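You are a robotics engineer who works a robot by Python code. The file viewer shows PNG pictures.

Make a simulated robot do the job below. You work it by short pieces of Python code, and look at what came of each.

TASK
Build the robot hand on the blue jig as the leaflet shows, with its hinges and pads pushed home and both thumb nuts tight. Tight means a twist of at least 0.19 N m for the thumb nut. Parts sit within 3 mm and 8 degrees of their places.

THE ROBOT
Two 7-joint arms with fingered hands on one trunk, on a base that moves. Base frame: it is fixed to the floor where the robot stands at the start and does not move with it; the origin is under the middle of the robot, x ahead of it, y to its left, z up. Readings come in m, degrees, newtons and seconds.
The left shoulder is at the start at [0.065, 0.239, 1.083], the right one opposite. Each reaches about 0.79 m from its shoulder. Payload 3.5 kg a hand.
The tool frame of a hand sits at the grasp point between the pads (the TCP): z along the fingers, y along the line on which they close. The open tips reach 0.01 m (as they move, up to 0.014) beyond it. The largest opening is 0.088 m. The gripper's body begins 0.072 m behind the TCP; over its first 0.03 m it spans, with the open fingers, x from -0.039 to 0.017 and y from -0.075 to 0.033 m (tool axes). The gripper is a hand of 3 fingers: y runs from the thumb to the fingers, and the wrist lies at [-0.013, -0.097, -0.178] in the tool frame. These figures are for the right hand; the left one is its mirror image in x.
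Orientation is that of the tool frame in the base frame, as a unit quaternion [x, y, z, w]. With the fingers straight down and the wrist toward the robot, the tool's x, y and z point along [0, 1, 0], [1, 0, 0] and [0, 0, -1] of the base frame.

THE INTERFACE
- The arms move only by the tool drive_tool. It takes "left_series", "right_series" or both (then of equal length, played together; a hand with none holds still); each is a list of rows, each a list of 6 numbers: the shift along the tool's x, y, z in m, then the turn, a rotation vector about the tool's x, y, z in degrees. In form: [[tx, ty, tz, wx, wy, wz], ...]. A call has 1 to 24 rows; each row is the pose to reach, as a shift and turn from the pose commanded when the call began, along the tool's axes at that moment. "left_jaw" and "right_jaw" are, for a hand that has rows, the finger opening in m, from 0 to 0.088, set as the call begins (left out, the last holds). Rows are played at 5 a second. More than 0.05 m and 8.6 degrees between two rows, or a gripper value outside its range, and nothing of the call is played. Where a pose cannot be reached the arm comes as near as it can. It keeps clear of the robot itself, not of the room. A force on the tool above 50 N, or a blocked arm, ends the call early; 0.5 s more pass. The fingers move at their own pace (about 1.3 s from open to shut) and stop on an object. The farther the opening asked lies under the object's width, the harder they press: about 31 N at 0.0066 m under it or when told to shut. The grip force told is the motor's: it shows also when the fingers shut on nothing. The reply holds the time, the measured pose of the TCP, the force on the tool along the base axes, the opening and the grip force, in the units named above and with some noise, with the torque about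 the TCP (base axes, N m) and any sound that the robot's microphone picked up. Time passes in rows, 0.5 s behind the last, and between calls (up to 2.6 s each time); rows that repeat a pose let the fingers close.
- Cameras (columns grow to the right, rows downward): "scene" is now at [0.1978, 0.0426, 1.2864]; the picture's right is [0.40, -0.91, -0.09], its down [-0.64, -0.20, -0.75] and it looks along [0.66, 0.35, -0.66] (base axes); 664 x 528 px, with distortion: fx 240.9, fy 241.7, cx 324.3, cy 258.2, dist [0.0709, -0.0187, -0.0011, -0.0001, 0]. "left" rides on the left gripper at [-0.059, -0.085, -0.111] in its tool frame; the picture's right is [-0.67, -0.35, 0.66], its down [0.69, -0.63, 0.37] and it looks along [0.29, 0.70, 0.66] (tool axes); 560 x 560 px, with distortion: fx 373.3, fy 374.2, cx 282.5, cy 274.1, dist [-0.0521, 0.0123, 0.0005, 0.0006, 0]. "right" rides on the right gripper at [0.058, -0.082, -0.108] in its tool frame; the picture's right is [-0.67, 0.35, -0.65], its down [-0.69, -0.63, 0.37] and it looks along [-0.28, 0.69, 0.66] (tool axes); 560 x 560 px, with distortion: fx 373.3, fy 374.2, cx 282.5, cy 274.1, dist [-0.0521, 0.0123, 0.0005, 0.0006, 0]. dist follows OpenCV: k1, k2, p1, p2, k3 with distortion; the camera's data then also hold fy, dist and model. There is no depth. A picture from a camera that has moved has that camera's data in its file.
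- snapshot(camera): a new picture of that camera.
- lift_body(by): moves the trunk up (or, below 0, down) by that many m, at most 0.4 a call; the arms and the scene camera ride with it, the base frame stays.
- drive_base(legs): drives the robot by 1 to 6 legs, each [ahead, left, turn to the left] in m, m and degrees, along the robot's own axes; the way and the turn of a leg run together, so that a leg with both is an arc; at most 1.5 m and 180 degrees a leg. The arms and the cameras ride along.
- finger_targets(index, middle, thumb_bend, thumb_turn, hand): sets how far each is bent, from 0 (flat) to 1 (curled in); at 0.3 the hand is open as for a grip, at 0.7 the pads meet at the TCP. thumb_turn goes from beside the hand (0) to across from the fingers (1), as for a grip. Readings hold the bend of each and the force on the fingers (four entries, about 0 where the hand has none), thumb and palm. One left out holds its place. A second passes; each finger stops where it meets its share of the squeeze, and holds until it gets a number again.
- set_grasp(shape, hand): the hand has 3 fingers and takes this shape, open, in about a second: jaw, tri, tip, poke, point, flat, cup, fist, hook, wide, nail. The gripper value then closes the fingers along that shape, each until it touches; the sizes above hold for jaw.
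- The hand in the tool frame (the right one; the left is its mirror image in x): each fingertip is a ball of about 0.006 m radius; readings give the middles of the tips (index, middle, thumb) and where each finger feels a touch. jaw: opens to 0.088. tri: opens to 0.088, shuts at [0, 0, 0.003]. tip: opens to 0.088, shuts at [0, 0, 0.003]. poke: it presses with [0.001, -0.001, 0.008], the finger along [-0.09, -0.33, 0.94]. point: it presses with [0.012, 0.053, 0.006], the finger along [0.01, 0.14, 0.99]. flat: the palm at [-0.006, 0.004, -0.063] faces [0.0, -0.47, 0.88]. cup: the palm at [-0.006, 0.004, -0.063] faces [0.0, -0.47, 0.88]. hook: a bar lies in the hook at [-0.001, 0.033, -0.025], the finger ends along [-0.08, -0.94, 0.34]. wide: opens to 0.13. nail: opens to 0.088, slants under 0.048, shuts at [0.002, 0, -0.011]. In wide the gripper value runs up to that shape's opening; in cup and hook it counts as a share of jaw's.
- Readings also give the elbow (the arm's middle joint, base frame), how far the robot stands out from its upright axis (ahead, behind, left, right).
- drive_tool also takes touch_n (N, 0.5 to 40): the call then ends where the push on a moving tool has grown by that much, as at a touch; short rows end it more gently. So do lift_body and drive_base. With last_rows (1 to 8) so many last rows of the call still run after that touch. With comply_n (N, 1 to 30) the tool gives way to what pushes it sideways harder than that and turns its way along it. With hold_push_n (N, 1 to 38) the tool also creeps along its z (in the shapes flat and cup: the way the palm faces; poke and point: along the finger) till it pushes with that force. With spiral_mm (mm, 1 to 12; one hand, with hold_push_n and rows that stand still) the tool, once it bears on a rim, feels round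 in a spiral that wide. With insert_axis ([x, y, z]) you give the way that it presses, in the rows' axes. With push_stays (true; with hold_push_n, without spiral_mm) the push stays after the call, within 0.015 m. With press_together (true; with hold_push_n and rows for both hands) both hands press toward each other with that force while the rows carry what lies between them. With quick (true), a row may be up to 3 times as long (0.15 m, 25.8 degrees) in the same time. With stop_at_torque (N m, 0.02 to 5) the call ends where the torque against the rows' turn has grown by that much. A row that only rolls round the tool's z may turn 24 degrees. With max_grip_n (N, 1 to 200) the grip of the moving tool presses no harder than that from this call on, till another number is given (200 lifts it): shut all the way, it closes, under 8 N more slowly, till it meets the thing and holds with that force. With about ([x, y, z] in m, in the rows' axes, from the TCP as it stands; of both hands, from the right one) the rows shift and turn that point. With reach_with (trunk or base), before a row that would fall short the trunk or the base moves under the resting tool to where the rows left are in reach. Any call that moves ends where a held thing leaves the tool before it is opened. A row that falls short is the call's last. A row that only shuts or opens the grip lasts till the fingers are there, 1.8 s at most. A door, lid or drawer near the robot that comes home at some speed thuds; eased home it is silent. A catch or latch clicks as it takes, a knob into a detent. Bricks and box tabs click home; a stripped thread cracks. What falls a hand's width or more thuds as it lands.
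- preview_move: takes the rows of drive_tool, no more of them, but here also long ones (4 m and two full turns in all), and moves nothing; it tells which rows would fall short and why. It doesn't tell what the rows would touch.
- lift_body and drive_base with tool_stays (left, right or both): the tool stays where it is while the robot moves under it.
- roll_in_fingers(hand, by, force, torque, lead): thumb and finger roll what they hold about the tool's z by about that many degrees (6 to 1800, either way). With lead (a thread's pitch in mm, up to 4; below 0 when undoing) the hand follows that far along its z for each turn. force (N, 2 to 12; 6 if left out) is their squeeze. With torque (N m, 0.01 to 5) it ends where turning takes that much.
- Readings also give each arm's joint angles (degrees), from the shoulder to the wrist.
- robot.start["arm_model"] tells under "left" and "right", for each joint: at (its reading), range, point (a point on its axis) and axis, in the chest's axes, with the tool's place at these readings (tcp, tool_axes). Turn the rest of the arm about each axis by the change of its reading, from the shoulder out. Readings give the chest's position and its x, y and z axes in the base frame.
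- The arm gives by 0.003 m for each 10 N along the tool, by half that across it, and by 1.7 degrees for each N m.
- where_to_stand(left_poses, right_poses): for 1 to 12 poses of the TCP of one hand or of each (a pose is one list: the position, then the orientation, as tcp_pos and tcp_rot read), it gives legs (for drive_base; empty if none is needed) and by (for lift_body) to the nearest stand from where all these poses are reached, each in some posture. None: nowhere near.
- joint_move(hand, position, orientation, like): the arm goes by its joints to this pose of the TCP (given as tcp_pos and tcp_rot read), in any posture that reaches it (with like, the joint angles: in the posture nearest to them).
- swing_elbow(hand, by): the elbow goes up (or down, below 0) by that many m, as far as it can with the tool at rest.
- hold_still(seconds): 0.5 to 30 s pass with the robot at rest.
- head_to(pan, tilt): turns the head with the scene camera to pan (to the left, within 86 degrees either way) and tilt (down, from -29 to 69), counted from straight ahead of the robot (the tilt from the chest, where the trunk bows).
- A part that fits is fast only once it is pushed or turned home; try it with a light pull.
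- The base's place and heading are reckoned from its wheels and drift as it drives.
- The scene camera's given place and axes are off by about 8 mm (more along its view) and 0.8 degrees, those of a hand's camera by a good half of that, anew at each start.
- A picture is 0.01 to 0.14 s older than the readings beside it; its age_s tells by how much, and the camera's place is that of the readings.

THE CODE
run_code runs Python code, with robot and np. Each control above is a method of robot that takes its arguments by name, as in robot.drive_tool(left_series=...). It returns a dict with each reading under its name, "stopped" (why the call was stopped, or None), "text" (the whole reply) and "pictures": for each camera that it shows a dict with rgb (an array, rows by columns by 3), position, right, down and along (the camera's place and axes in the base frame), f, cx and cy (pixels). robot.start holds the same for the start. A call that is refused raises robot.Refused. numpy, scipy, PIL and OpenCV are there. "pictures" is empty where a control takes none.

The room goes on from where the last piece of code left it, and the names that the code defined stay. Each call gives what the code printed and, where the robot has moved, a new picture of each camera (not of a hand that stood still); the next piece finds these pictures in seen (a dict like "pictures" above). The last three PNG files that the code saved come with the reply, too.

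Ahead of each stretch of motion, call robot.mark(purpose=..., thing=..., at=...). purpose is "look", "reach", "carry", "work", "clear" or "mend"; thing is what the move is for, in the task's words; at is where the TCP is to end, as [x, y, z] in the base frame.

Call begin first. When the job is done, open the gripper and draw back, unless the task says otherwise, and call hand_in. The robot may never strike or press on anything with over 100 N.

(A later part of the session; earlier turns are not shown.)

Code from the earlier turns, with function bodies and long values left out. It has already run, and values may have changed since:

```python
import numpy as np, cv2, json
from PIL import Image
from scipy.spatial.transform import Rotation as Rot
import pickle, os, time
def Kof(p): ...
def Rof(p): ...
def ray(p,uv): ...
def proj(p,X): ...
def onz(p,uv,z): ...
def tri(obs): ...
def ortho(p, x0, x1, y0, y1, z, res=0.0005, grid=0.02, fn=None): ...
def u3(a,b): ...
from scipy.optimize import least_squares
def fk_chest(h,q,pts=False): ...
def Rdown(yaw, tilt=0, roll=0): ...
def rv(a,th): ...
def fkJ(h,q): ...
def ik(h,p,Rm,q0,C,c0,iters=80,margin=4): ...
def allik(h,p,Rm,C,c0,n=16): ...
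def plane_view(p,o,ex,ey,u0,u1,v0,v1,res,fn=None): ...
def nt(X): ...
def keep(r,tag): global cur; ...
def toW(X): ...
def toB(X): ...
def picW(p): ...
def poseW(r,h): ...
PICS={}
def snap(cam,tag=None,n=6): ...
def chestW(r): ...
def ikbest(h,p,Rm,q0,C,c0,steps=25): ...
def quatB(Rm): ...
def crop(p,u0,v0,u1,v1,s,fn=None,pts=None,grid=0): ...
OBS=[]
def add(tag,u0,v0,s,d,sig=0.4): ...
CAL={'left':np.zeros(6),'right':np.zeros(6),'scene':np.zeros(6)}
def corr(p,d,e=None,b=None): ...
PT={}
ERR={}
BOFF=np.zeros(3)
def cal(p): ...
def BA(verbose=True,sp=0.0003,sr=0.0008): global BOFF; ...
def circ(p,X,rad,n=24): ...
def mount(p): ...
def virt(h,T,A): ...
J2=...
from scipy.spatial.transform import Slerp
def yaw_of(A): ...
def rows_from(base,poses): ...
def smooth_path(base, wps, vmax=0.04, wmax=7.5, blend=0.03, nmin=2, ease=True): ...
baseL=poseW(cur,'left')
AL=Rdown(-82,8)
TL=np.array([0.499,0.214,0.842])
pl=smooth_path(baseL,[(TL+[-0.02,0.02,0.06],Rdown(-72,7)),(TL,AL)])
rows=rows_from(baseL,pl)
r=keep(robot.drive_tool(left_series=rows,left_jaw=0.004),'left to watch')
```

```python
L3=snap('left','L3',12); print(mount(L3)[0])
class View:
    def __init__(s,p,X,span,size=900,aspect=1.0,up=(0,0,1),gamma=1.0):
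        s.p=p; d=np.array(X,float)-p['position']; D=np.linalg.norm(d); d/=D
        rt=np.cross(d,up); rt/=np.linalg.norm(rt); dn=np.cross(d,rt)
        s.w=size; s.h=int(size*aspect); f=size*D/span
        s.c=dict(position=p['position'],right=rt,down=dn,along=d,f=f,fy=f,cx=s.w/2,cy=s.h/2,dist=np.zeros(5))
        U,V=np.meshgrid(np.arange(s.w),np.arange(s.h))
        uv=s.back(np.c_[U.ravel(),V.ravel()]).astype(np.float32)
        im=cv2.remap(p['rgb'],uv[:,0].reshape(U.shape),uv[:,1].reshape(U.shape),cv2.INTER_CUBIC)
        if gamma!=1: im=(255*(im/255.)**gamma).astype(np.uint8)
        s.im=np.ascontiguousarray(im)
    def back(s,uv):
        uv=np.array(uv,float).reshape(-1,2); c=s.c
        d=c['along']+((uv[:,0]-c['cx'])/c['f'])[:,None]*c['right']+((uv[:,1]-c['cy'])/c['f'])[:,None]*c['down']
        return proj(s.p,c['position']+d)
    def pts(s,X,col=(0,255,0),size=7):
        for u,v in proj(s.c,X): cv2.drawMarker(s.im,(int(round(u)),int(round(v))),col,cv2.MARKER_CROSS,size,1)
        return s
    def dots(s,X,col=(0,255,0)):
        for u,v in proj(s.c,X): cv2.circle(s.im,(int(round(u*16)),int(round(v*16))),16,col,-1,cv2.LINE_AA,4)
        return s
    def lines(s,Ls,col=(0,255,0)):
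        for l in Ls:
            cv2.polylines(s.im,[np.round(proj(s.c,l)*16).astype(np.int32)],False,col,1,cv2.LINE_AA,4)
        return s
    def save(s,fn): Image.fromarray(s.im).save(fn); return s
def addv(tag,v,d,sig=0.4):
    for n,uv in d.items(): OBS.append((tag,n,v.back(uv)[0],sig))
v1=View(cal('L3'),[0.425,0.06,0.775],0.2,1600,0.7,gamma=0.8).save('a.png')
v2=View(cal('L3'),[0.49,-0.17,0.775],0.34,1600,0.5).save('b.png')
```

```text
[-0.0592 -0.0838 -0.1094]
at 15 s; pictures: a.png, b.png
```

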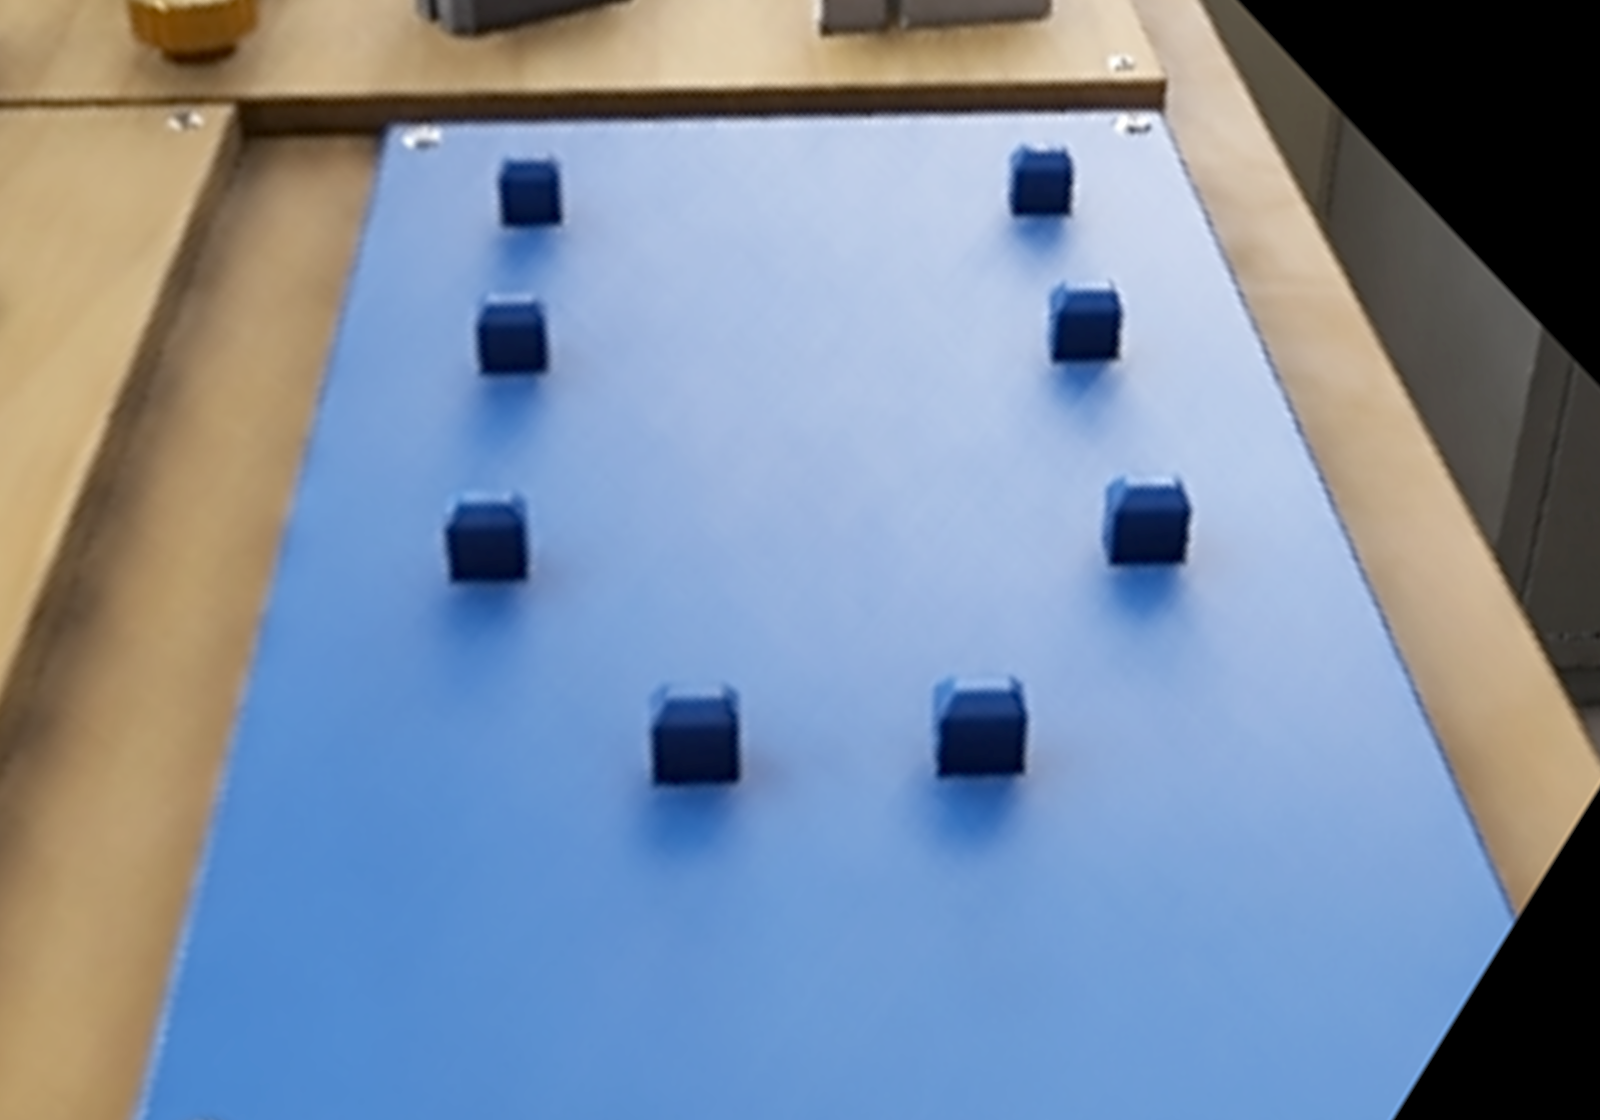

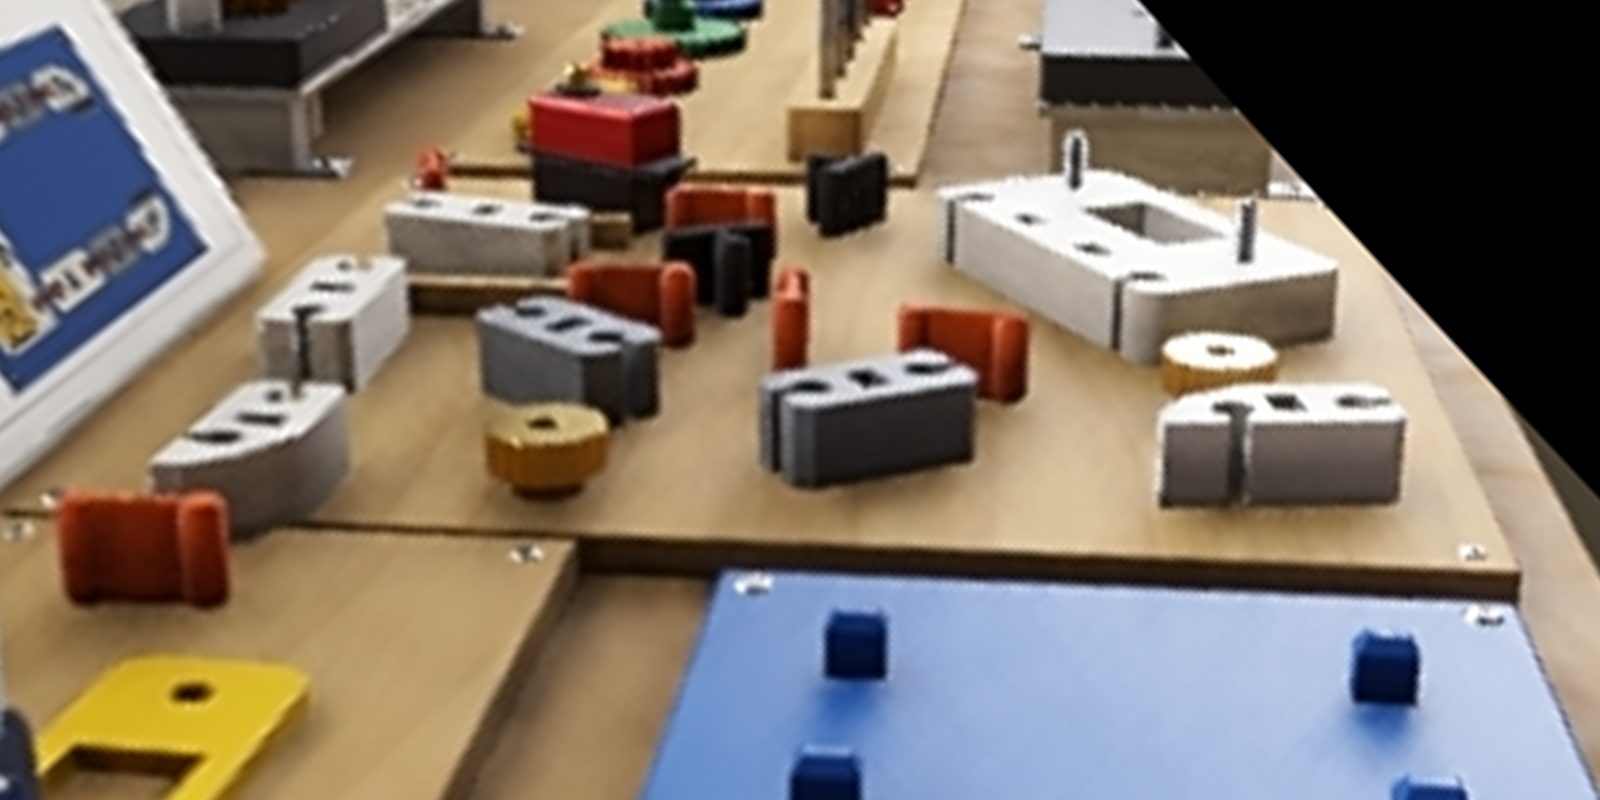

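```python
addv('L3',v1,dict(sJfr=(421,137),sJnr=(1132,124),sSnr=(184,121),sBnl=(1122,64)),0.5)
addv('L3',v2,dict(nut1=(1218,350),nut2=(546,423),st2=(192,692),t1k=(1358,401),t1h=(1285,400),t1p=(1234,408),pk1=(1143,276),pk2=(975,198),ph1=(1091,248),ph2=(1029,218),t2k=(281,397),t2h=(257,418),t2p=(213,437),sSfr=(15,528),sBfl=(52,497)))
add('L3',0,0,1,dict(sJfl=(376.5,286),sSnl=(324.5,331)),0.7)
OBS[:]=[o for o in OBS if not(o[0]=='L0' and o[1] in('pA','pB'))]
import inspect
_src='''
def BA(verbose=True,sp=0.0004,sr=0.001):
    global BOFF
    from collections import Counter
    cnt=Counter(o[1] for o in OBS); names=[n for n in cnt if cnt[n]>=2]
    obs=[o for o in OBS if o[1] in names]; tags=sorted({o[0] for o in obs})
    X0=np.array([tri([(cal(o[0]),o[2]) for o in obs if o[1]==n])[0] for n in names])
    cams=['left','right','scene']; nT=len(tags)
    G={t:([names.index(o[1]) for o in obs if o[0]==t],np.array([o[2] for o in obs if o[0]==t]),np.array([o[3] for o in obs if o[0]==t])) for t in tags}
    def f(x):
        c=x[:18].reshape(3,6); b=x[18:21]; e=x[21:21+6*nT].reshape(nT,6); X=x[21+6*nT:].reshape(-1,3)
        out=[]
        for i,t in enumerate(tags):
            p=corr(PICS[t],c[cams.index(PICS[t]['cam'])],e[i],b if t in('L0','R0') else None)
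            idx,uv,sg=G[t]; out.append(((proj(p,X[idx])-uv)/sg[:,None]).ravel())
        out+=[(c[:2]/np.r_[0.004,0.004,0.01,[0.006]*3]).ravel(),c[2]/np.r_[0.006,0.006,0.02,[0.01]*3],b/[0.01,0.01,0.01],(e/np.r_[[sp]*3,[sr]*3]).ravel()]
        return np.concatenate(out)
    x0=np.r_[np.concatenate([CAL[c] for c in cams]),BOFF,np.zeros(6*nT),X0.ravel()]
    s=least_squares(f,x0,x_scale=0.001,loss='soft_l1',f_scale=2)
    x=s.x; cov=np.linalg.inv(s.jac.T@s.jac); sd=np.sqrt(np.diag(cov))
    for i,c in enumerate(cams): CAL[c]=x[6*i:6*i+6]
    BOFF=x[18:21]
    for i,t in enumerate(tags): ERR[t]=x[21+6*i:27+6*i]
    for i,n in enumerate(names): PT[n]=x[21+6*nT+3*i:24+6*nT+3*i]
    if verbose:
        for i,c in enumerate(cams[:2]): print(c,(CAL[c]*1000).round(2),(sd[6*i:6*i+6]*1000).round(2))
        print('boff',BOFF)
        for t in tags:
            idx,uv,sg=G[t]; e=np.linalg.norm(proj(cal(t),[PT[names[i]] for i in idx])-uv,axis=1)
            print(t,len(e),'rms %.2f'%np.sqrt((e**2).mean()),[(names[idx[i]],float(round(e[i],1))) for i in np.where(e>0.9)[0]],(ERR[t]*1000).round(2))
'''
exec(_src); BA()
for n in PT: print(n,(PT[n]*1000).round(1),end='; ')
zt=np.mean([PT[n][2] for n in('pA','pB','pC','pD','ph1','ph2')]); print(zt)
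ortho(cal('R3'),0.35,0.5,-0.35,-0.12,zt,res=0.00015,grid=0.01,fn='a.png');
ortho(cal('L0'),0.43,0.65,-0.38,-0.06,zt,res=0.0002,grid=0.02,fn='b.png');
```

```text
left [-0.69  4.17  7.62 -6.55 -0.39  0.19] [2.67 1.73 2.33 2.94 1.87 2.14]
right [  1.29   0.23 -14.35  -4.52  -1.34  -6.78] [2.39 1.75 2.55 2.57 2.27 1.91]
boff [ 0.002   0.0003 -0.0009]
L0 23 rms 0.44 [('pk1', 0.9)] [ 0.   -0.07  0.07 -0.14 -0.11 -0.  ]
L3 21 rms 0.32 [] [ 0.1   0.03 -0.09  0.26 -0.13  0.13]
R0 9 rms 0.43 [] [ 0.    0.07 -0.04  0.25  0.16  0.02]
R1 28 rms 0.21 [] [ 0.17  0.06  0.16 -0.12 -0.68  0.09]
R2 23 rms 0.23 [] [-0.24 -0.15 -0.04 -0.43  0.64 -0.95]
R3 23 rms 0.27 [] [-0.04  0.05 -0.06 -0.07  0.19  0.86]
pA [ 398.5 -271.9  787.1]; pB [ 416.2 -261.5  786.6]; pC [ 437.1 -296.3  787.4]; pD [ 419.4 -306.6  786.9]; ph1 [ 432.4 -256.4  787. ]; ph2 [ 449.  -283.7  787.1]; pk1 [ 419.6 -233.7  786.9]; pk2 [ 463.1 -305.3  787. ]; nut1 [ 404.3 -190.8  782.9]; nut2 [ 538.3 -126.3  782.9]; sBnl [ 360.4 -115.7  768.7]; sJnr [364.3 -79.9 771.8]; sSnr [535.  -93.7 768.4]; sSfr [633.6 -91.7 769.5]; sBfl [ 634.3 -110.3  768.8]; st1 [573.   59.2 774.2]; st2 [571.  -20.6 773.6]; t1k [ 379.7 -148.   786.7]; t1h [ 393.8 -146.   786.7]; t1p [ 404.3 -140.9  787.1]; t2h [ 591.7 -111.2  786.9]; t2k [ 591.3 -125.3  786.3]; t2p [595.1 -99.9 786.9]; sJfr [489.9 -77.5 772.1]; sBfr [ 638.1 -373.8  769.6]; sGfl [ 633.6 -406.9  770.2]; sGnl [ 495.2 -410.2  769.6]; sJfl [486.2 152.4 771.8]; sJnl [360.2 149.6 771. ]; sSnl [530.6 154.1 768.6]; 0.7870194436050887
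at 15 s; pictures: a.png, b.png
```

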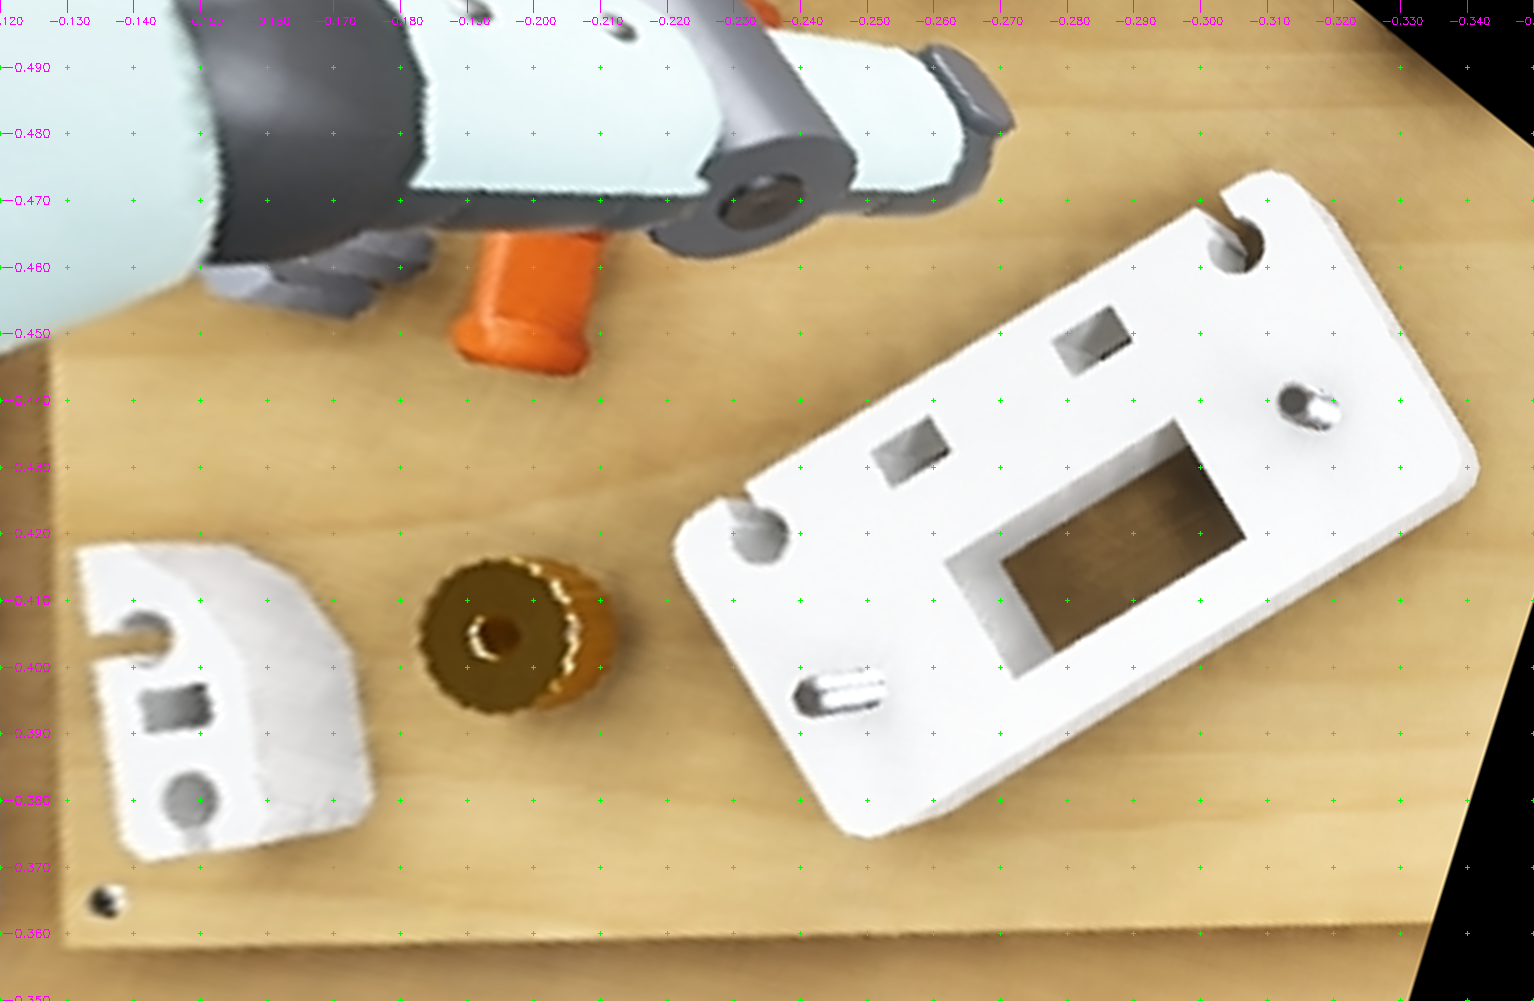

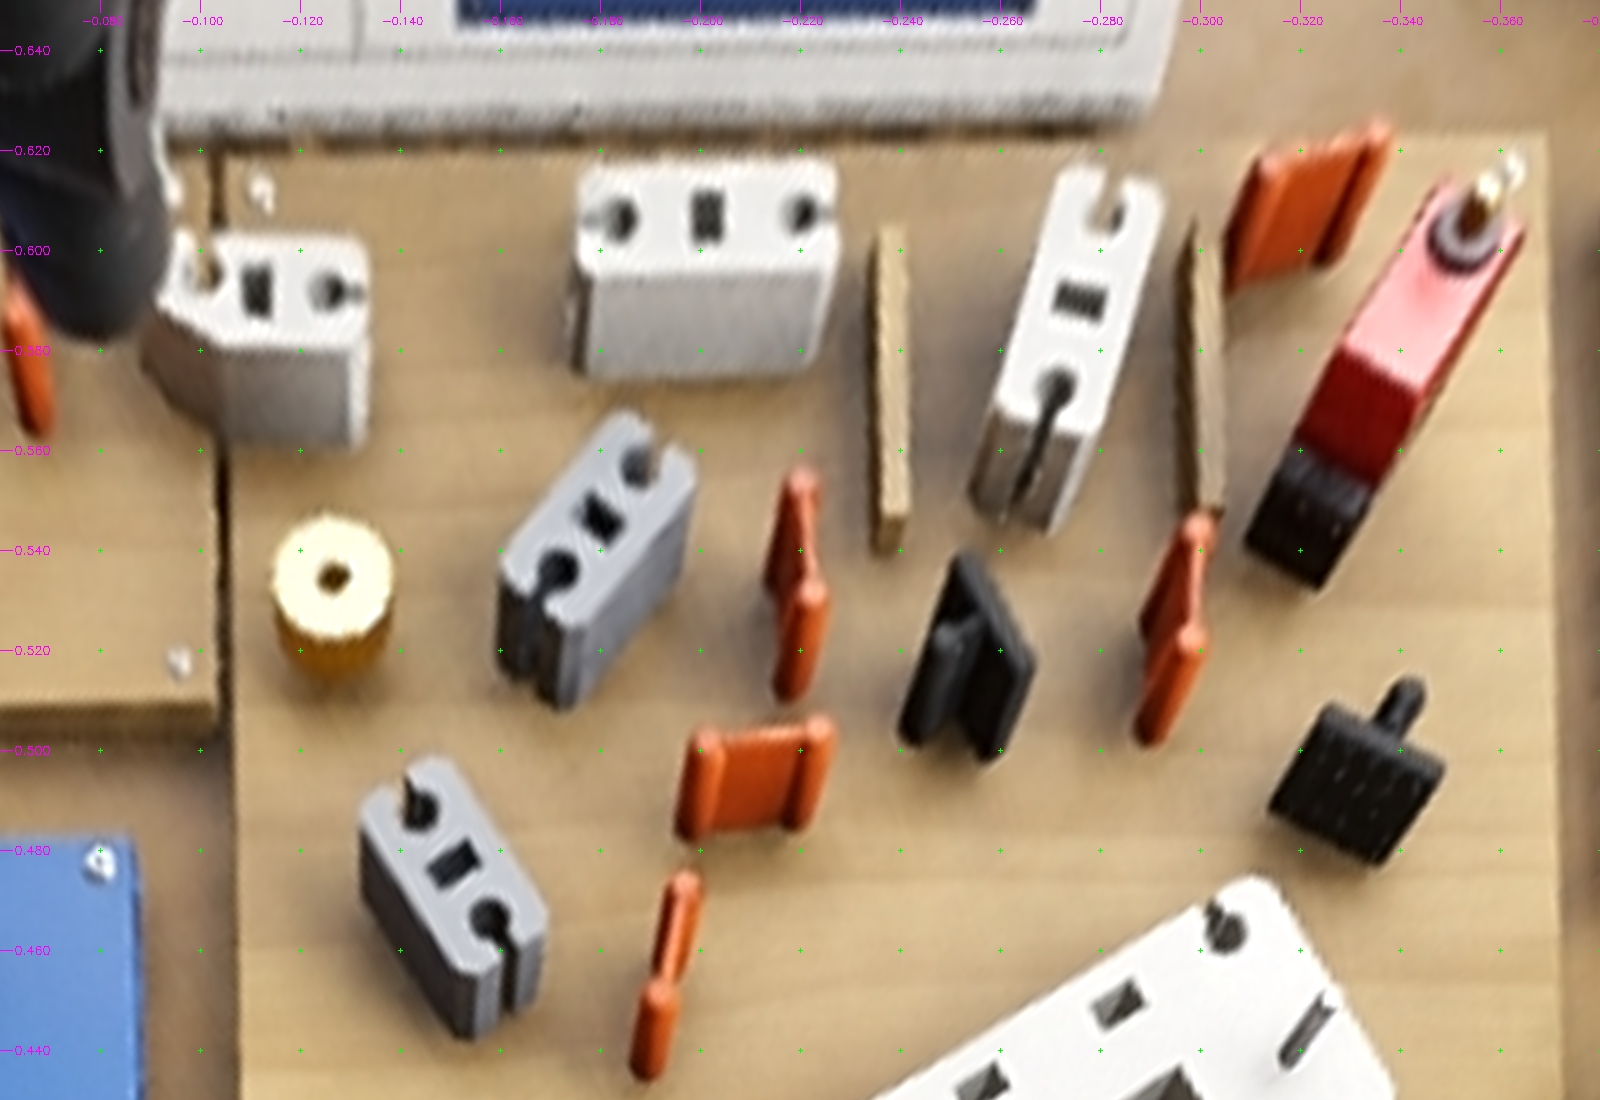

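```python
from scipy.ndimage import map_coordinates, gaussian_filter
def ring(cx,cy,r,z,n=20,a0=0,a1=360):
    th=np.radians(np.linspace(a0,a1,n+1)); return np.c_[cx+r*np.cos(th),cy+r*np.sin(th),np.full(n+1,z)]
def rect(cx,cy,a,b,z): return np.array([[cx-a/2,cy-b/2,z],[cx+a/2,cy-b/2,z],[cx+a/2,cy+b/2,z],[cx-a/2,cy+b/2,z],[cx-a/2,cy-b/2,z]])
def rrect(x0,x1,y0,y1,r,z,n=3):
    o=np.vstack([ring(x1-r,y1-r,r,z,n,0,90),ring(x0+r,y1-r,r,z,n,90,180),ring(x0+r,y0+r,r,z,n,180,270),ring(x1-r,y0+r,r,z,n,270,360)]); return np.vstack([o,o[:1]])
def prism(o,z0,z1): a=o.copy();a[:,2]=z0;b=o.copy();b[:,2]=z1; return np.vstack([a,b])
def keyh(cx,cy,r,z,ang): return ring(cx,cy,r,z,14,ang+35,ang+325)
# all in mm; returns convex pieces, extra curves (seen from above)
def m_palm(d):
    H=d['H']; o=rrect(d['x0'],d['x1'],-d['w']/2,d['w']/2,d['r'],H)
    cv=[o,rect(0,d['py'],d['ha'],d['hb'],H),rect(0,-d['py'],d['ha'],d['hb'],H),rect(d['sx'],0,d['sa'],d['sb'],H),keyh(d['kx'],d['ky'],d['kr'],H,0),keyh(d['kx'],-d['ky'],d['kr'],H,0)]
    st=[np.vstack([ring(d['sx'],s*d['sy'],2.5,H,10),ring(d['sx'],s*d['sy'],2.5,H+d['sh']-1.2,10),ring(d['sx'],s*d['sy'],1.6,H+d['sh'],10)]) for s in(1,-1)]
    return [prism(o,0,H)]+st,cv
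def m_link(d):
    H=d['H']; o=rrect(-d['l']/2,d['l']/2,-d['w']/2,d['w']/2,d['r'],H,1)
    return [prism(o,0,H)],[o,rect(0,0,d['ha'],d['hb'],H),keyh(d['kx'],0,d['kr'],H,0),keyh(-d['kx'],0,d['kr'],H,180)]
def m_tip(d,s=1):
    H=d['H']; w=d['w']/2; x0=d['x0']; r=d['r']
    o=np.array([[x0,-w+r],[x0+r,-w],[d['a'],-w],[d['bx'],d['by']],[d['x1'],d['cy']],[d['x1'],w],[x0+r,w],[x0,w-r],[x0,-w+r]]); o=np.c_[o,np.full(len(o),H)]
    cv=[o,rect(0,0,d['ha'],d['hb'],H),keyh(-d['kx'],0,d['kr'],H,180),keyh(d['px'],d['py'],d['kr'],H,90)]
    F=np.array([1,s,1]); return [prism(o,0,H)*F],[c*F for c in cv]
def bead(cx,cy,r,H,c,ci,n=14): return np.vstack([ring(cx,cy,r-ci,0,n),ring(cx,cy,r,c,n),ring(cx,cy,r,H-c,n),ring(cx,cy,r-ci,H,n)])
def slab(cx,cy,a,b,H,c,ca,cb): return np.vstack([rect(cx,cy,a-2*ca,b-2*cb,0),rect(cx,cy,a,b,c),rect(cx,cy,a,b,H-c),rect(cx,cy,a-2*ca,b-2*cb,H)])
def m_hinge(d): return [bead(s*d['d']/2,0,d['r'],d['H'],d['c'],d['ci']) for s in(1,-1)]+[slab(0,0,d['d'],d['t'],d['H'],d['c'],0,d['t']/4)],[]
def m_pad(d): return [bead(0,0,d['r'],d['H'],d['c'],d['ci']),slab(0,d['y0']/2,3,d['y0'],d['H'],d['c'],0.8,0),slab(d['cx'],d['y0']+d['t']/2,d['l'],d['t'],d['H'],1.0,0.7,0.7)],[]
def pegs(d): return [(0,d['py']),(0,-d['py'])]+[(d[k],s*d['ky']) for k in('x1','x2','x3') for s in(1,-1)]
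def m_jig(d):
    P=[np.vstack([rect(x,y,d['a'],d['b'],0),rect(x,y,d['a'],d['b'],d['h']-d['c']),rect(x,y,d['a']-2*d['ci'],d['b']-2*d['ci'],d['h'])]) for x,y in pegs(d)]
    return P,[rect((d['e0']+d['e1'])/2,0,d['e1']-d['e0'],d['w'],0)]
MOD={'palm':m_palm,'white':m_link,'grey':m_link,'tipN':lambda d:m_tip(d,1),'tipF':lambda d:m_tip(d,-1),'hinge':m_hinge,'pad':m_pad,'jig':m_jig}
DIM={'palm':dict(H=18,x0=-47,x1=9,w=106,r=5,py=16,ha=6.5,hb=10.4,sx=-27,sa=20.6,sb=40.5,kx=1,ky=42,kr=4.2,sy=40,sh=15),
 'white':dict(H=18,l=52,w=22,r=3,ha=6.5,hb=10.4,kx=18,kr=4.2),'grey':dict(H=18,l=44,w=22,r=3,ha=6.5,hb=10.4,kx=14,kr=4.2),
 'tipN':dict(H=18,w=22,x0=-22,r=3,a=8,bx=19,by=-5,x1=24,cy=3,ha=6.5,hb=10.4,kx=14,kr=4.2,px=11,py=3),
 'hinge':dict(d=22,r=3.8,H=18,c=2,ci=1.3,t=3),'pad':dict(r=3.8,H=18,c=2,ci=1.3,y0=8.5,t=4.5,l=26,cx=0),
 'jig':dict(py=16,ky=42,x1=41,x2=95,x3=145,a=6,b=10,h=9.5,c=3,ci=1.5,e0=-61,e1=180,w=138)}
DIM['tipF']=DIM['tipN']
def PR(x,y,z,yaw): return (np.array([x,y,z],float),Rot.from_euler('z',yaw,degrees=True).as_matrix())
def geom(kind,pose,d=None):
    cv,ex=MOD[kind](d or DIM[kind]); T,A=pose
    return [c*1e-3@A.T+T for c in cv],[c*1e-3@A.T+T for c in ex]
def hulls(p,kind,pose):
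    out=[]
    for c in geom(kind,pose)[0]:
        uv=proj(p,c).astype(np.float32); 
        if (uv<-5e3).any(): continue
        out.append(cv2.convexHull(uv))
    return out
def samples(p,kind,pose,step=1.5,mask=None,sil=True):
    cv,ex=geom(kind,pose); V=np.vstack(cv+ex); UV=proj(p,V); off=np.cumsum([0]+[len(c) for c in cv+ex])
    Hs=[]; S=[]
    for k in range(len(cv)):
        uv=UV[off[k]:off[k+1]].astype(np.float32)
        Hs.append(None if (uv<-5e3).any() else (cv2.convexHull(uv,returnPoints=False).ravel()+off[k]))
    polys=[None if h is None else UV[h].astype(np.float32) for h in Hs]
    def seg(i,j,own,extra):
        Ln=np.linalg.norm(UV[j]-UV[i]); 
        if Ln<0.3 or Ln>3000: return
        n=max(1,int(round(Ln/step)))
        for t in (np.arange(n)+.5)/n:
            q=proj(p,V[i]*(1-t)+V[j]*t)[0] if Ln>15 else UV[i]*(1-t)+UV[j]*t
            if not(3<q[0]<p['rgb'].shape[1]-4 and 3<q[1]<p['rgb'].shape[0]-4): continue
            if mask is not None and mask[int(q[1]+.5),int(q[0]+.5)]: continue
            ok=True
            for k,pl in enumerate(polys):
                if k==own or pl is None: continue
                dd=cv2.pointPolygonTest(pl,(float(q[0]),float(q[1])),True)
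                if extra and k==0 and kind!='jig':
                    if extra==1 and dd<1.5: ok=False
                elif dd>-0.5 and not(kind in('palm',) and k==0): ok=False
            if ok: S.append((i,j,t,min(1,Ln/n/step)))
    if sil:
      for k,h in enumerate(Hs):
        if h is None: continue
        for a in range(len(h)): seg(h[a],h[(a+1)%len(h)],k,0)
    for k in range(len(ex)):
        for i in range(off[len(cv)+k],off[len(cv)+k+1]-1): seg(i,i+1,-1,1 if k==0 else 2)
    S=np.array(S).reshape(-1,4); return S[:,0].astype(int),S[:,1].astype(int),S[:,2],S[:,3]
def spts(kind,pose,S,d=None):
    cv,ex=geom(kind,pose,d); V=np.vstack(cv+ex); i,j,t,w=S; return V[i]*(1-t)[:,None]+V[j]*t[:,None],V[j]-V[i]
def lin(p):
    if 'lin' not in p: p['lin']=(p['rgb'].astype(np.float32)/255)**1.3*255
    return p['lin']
def find_edges(p,X,D,rad,thr=5):
    uv=proj(p,X); tg=proj(p,X+D/np.linalg.norm(D,axis=1,keepdims=True)*2e-4)-uv; tg/=np.linalg.norm(tg,axis=1,keepdims=True); n=np.c_[-tg[:,1],tg[:,0]]
    s=np.arange(-rad-1.5,rad+1.51,0.25); im=lin(p); prof=0
    for a in(-0.7,0,0.7):
        Q=uv[:,None]+a*tg[:,None]+s[None,:,None]*n[:,None]
        prof=prof+cv2.remap(im,Q[...,0].astype(np.float32),Q[...,1].astype(np.float32),cv2.INTER_CUBIC)/3
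    g=np.linalg.norm(prof[:,6:]-prof[:,:-6],axis=2)/1.5; ss=s[3:-3]
    pk=np.zeros_like(g,bool); pk[:,1:-1]=(g[:,1:-1]>=g[:,2:])&(g[:,1:-1]>g[:,:-2])
    sc=np.where(pk,np.sqrt(g)*np.exp(-0.5*(ss/(rad*0.9))**2),0); k=np.clip(sc.argmax(1),1,len(ss)-2); I=np.arange(len(k))
    a,b,c=g[I,k-1],g[I,k],g[I,k+1]; o=ss[k]+0.25*np.clip(0.5*(a-c)/np.minimum(a-2*b+c,-1e-6),-1,1)
    w=np.where((sc.max(1)>0)&(b>thr),np.clip(b/25,0,1),0)
    return uv+o[:,None]*n,n,w
def fit(objs,views,free='xyw',dims=(),rads=(3,2,1.5,1.2),masks=None,prior=None,verbose=True):
    # objs: list of [kind,pose]; views: calibrated pictures; dims: list of (kind,name)
    ax={'x':0,'y':1,'z':2,'u':3,'v':4,'w':5}; fi=[ax[c] for c in free]; nf=len(fi)
    P0=[o[1] for o in objs]; x=np.zeros(nf*len(objs)+len(dims)); D0=[DIM[k][n] for k,n in dims]
    def setx(x):
        for a,(k,n) in enumerate(dims): DIM[k][n]=D0[a]+x[nf*len(objs)+a]
        out=[]
        for a,(T,A) in enumerate(P0):
            e=np.zeros(6); e[fi]=x[a*nf:(a+1)*nf]; out.append((T+e[:3]*1e-3,Rot.from_rotvec(np.radians(e[3:])).as_matrix()@A))
        return out
    for rad in rads:
        Ps=setx(x); M=[]
        for a,o in enumerate(objs):
            for b,p in enumerate(views):
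                if len(o)>2 and b not in o[2]: continue
                mk=masks[b](o) if masks and callable(masks[b]) else (masks[b] if masks else None)
                S=samples(p,o[0],Ps[a],mask=mk)
                if len(S[0])==0: continue
                X,D=spts(o[0],Ps[a],S); e,n,w=find_edges(p,X,D,rad); M.append((a,p,S,e,n,w*np.sqrt(S[3])))
        def f(x):
            Ps=setx(x); out=[((proj(p,spts(objs[a][0],Ps[a],S)[0])-e)*n).sum(1)*w/0.3 for a,p,S,e,n,w in M]
            pr=np.r_[np.tile([(prior or {}).get(c,10) for c in free],len(objs)),np.full(len(dims),1.5)]
            return np.concatenate(out+[x/pr])
        s=least_squares(f,x,loss='cauchy',f_scale=max(1,rad/1.2),diff_step=None,x_scale=1.0,max_nfev=15); x=s.x
    Ps=setx(x); sd=np.sqrt(np.diag(np.linalg.inv(s.jac.T@s.jac)))
    for a,o in enumerate(objs): o[1]=Ps[a]
    if verbose:
        for a,o in enumerate(objs):
            rs=[(int((w>0).sum()),float(round(np.median(abs(((proj(p,spts(o[0],Ps[a],S)[0])-e)*n).sum(1))[w>0]),2))) for aa,p,S,e,n,w in M if aa==a and (w>0).any()]
            print(o[0],pstr(Ps[a]),'sd',sd[a*nf:(a+1)*nf].round(2),rs)
        if dims: print({k+'.'+n:float(round(DIM[k][n],2)) for k,n in dims})
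    return Ps
def pstr(P): 
    e=Rot.from_matrix(P[1]).as_euler('ZYX',degrees=True); tz=np.degrees(P[1][:2,2])
    return '%s yaw %.2f lean(x,y) %s'%((P[0]*1000).round(2),e[0],tz.round(2))
def show(p,objs,X=None,span=0.08,size=700,aspect=0.8,gamma=1.0,mask=None,step=2.0):
    v=View(p,objs[0][1][0]+[0,0,0.009] if X is None else X,span,size,aspect,gamma=gamma)
    for o in objs:
        S=samples(p,o[0],o[1],step=step,mask=mask)
        if len(S[0]): v.dots(spts(o[0],o[1],S)[0],(255,0,255) if o[0] not in('hinge','servo','jig') else (0,255,0))
    return v.im
def tile(ims,fn,cols=2):
    h=max(i.shape[0] for i in ims); w=max(i.shape[1] for i in ims); R_=(len(ims)+cols-1)//cols
    o=np.zeros((h*R_,w*cols,3),np.uint8)
    for k,i in enumerate(ims): o[(k//cols)*h:(k//cols)*h+i.shape[0],(k%cols)*w:(k%cols)*w+i.shape[1]]=i
    Image.fromarray(o).save(fn)
ZB=0.7690
OB={'palm':['palm',PR(0.4407,-0.2700,ZB,31.3)],'w1':['white',PR(0.6068,-0.2015,ZB,-88)],'w2':['white',PR(0.590,-0.276,ZB,-16.5)],
'g1':['grey',PR(0.477,-0.151,ZB,32.5)],'g2':['grey',PR(0.546,-0.180,ZB,-37.5)],'tN':['tipN',PR(0.3938,-0.146,ZB,8.2)],'tF':['tipF',PR(0.5917,-0.1112,ZB,88.5)]}
V={t:cal(t) for t in('R1','R2','R3','L0','L3')}
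t0=time.time()
fit([OB['palm']],[V['R3'],V['L0'],V['L3'],V['R1']],'xyzw',[('palm',k) for k in DIM['palm']]); print(time.time()-t0)
tile([show(V[t],[OB['palm']],X=[0.425,-0.28,0.78],span=0.14,size=800) for t in('R3','L0','L3','R1')],'a.png')
```

```text
palm [ 440.56 -270.07  769.29] yaw 31.40 lean(x,y) [0. 0.] sd [0.03 0.02 0.08 0.02] [(887, 0.06), (480, 0.22), (315, 0.22), (315, 0.25)]
{'palm.H': 17.62, 'palm.x0': -46.86, 'palm.x1': 9.01, 'palm.w': 109.84, 'palm.r': 6.06, 'palm.py': 15.95, 'palm.ha': 6.52, 'palm.hb': 10.51, 'palm.sx': -26.9, 'palm.sa': 20.84, 'palm.sb': 40.79, 'palm.kx': 1.02, 'palm.ky': 41.88, 'palm.kr': 4.29, 'palm.sy': 39.75, 'palm.sh': 15.44}
1.9635801315307617
at 15 s; pictures: a.png
```

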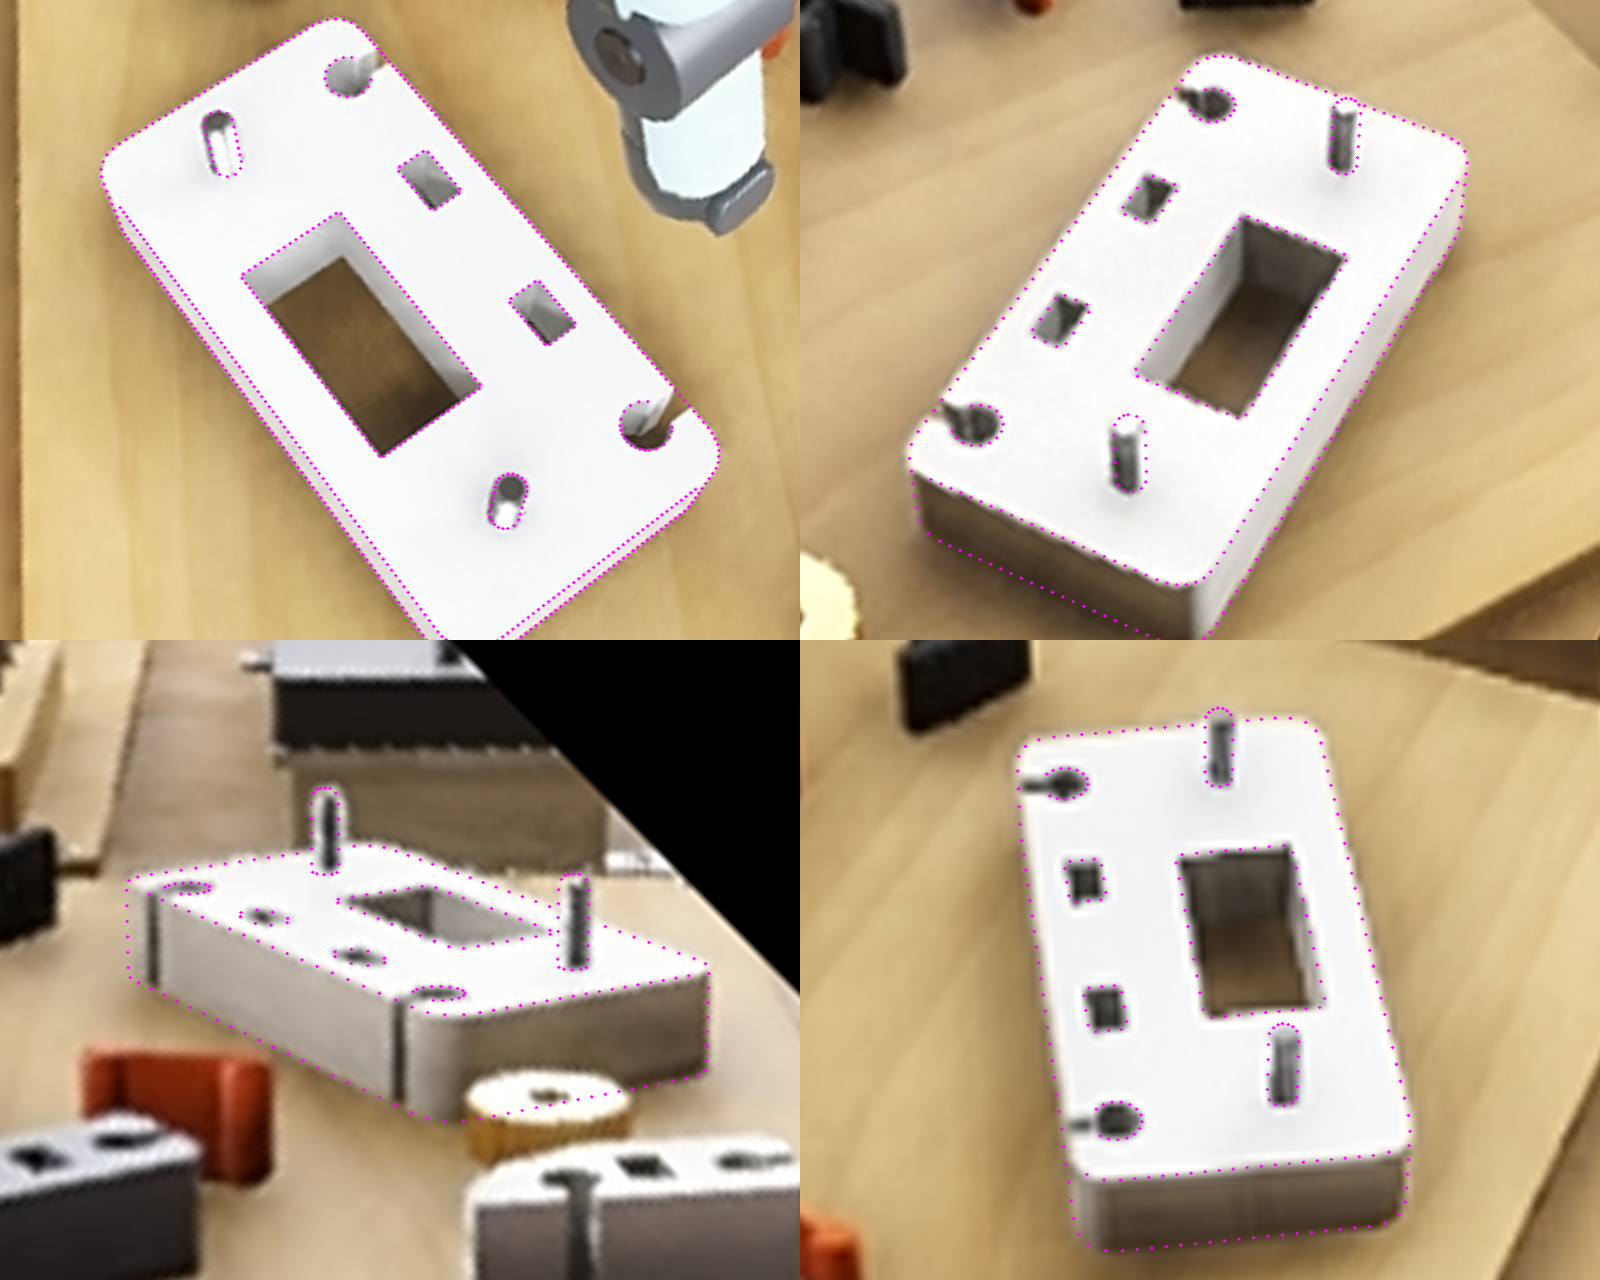

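```python
def pmask(polys,dil=3):
    m=np.zeros((560,560),np.uint8)
    for pl in polys: cv2.fillPoly(m,[np.array(pl,np.int32)],1)
    return cv2.dilate(m,np.ones((2*dil+1,2*dil+1),np.uint8))>0
MR=pmask([[(560,262),(470,214),(400,200),(335,224),(288,252),(288,268),(304,274),(306,290),(325,292),(360,276),(325,312),(302,352),(285,378),(248,397),(236,396),(221,420),(198,438),(196,468),(215,474),(247,452),(262,457),(278,443),(312,419),(330,418),(342,406),(433,362),(445,395),(510,470),(520,560),(560,560)]])
ML0=pmask([[(0,220),(50,200),(140,182),(168,194),(235,218),(276,248),(276,262),(258,272),(255,286),(238,288),(200,262),(225,300),(258,360),(278,385),(280,392),(322,410),(335,410),(352,432),(380,455),(382,490),(358,499),(323,475),(300,480),(286,462),(245,438),(222,438),(92,365),(0,480)]])
OB['jig']=['jig',PR(0.4245,0.0935,0.7715,-89.0)]
fit([OB['jig']],[V['L3'],V['R1'],V['R2'],V['L0']],'xyzw',[('jig',k) for k in DIM['jig'] if k not in('py','ky')],rads=(6,4,3,2,1.5,1.2),masks=[None,MR,MR,ML0])
tile([show(V[t],[OB['jig']],X=[0.425,0.035,0.78],span=s,size=850,gamma=0.8) for t,s in(('L3',0.17),('R1',0.27),('L0',0.27),('R2',0.27))],'a.png')
```

```text
jig [424.07  97.21 771.48] yaw -88.96 lean(x,y) [0. 0.] sd [0.02 0.05 0.02 0.01] [(814, 0.17), (585, 0.1), (518, 0.11), (375, 0.17)]
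{'jig.x1': 40.91, 'jig.x2': 93.88, 'jig.x3': 142.93, 'jig.a': 5.79, 'jig.b': 9.9, 'jig.h': 9.24, 'jig.c': 2.51, 'jig.ci': 0.71, 'jig.e0': -59.77, 'jig.e1': 182.53, 'jig.w': 139.13}
at 15 s; pictures: a.png
```

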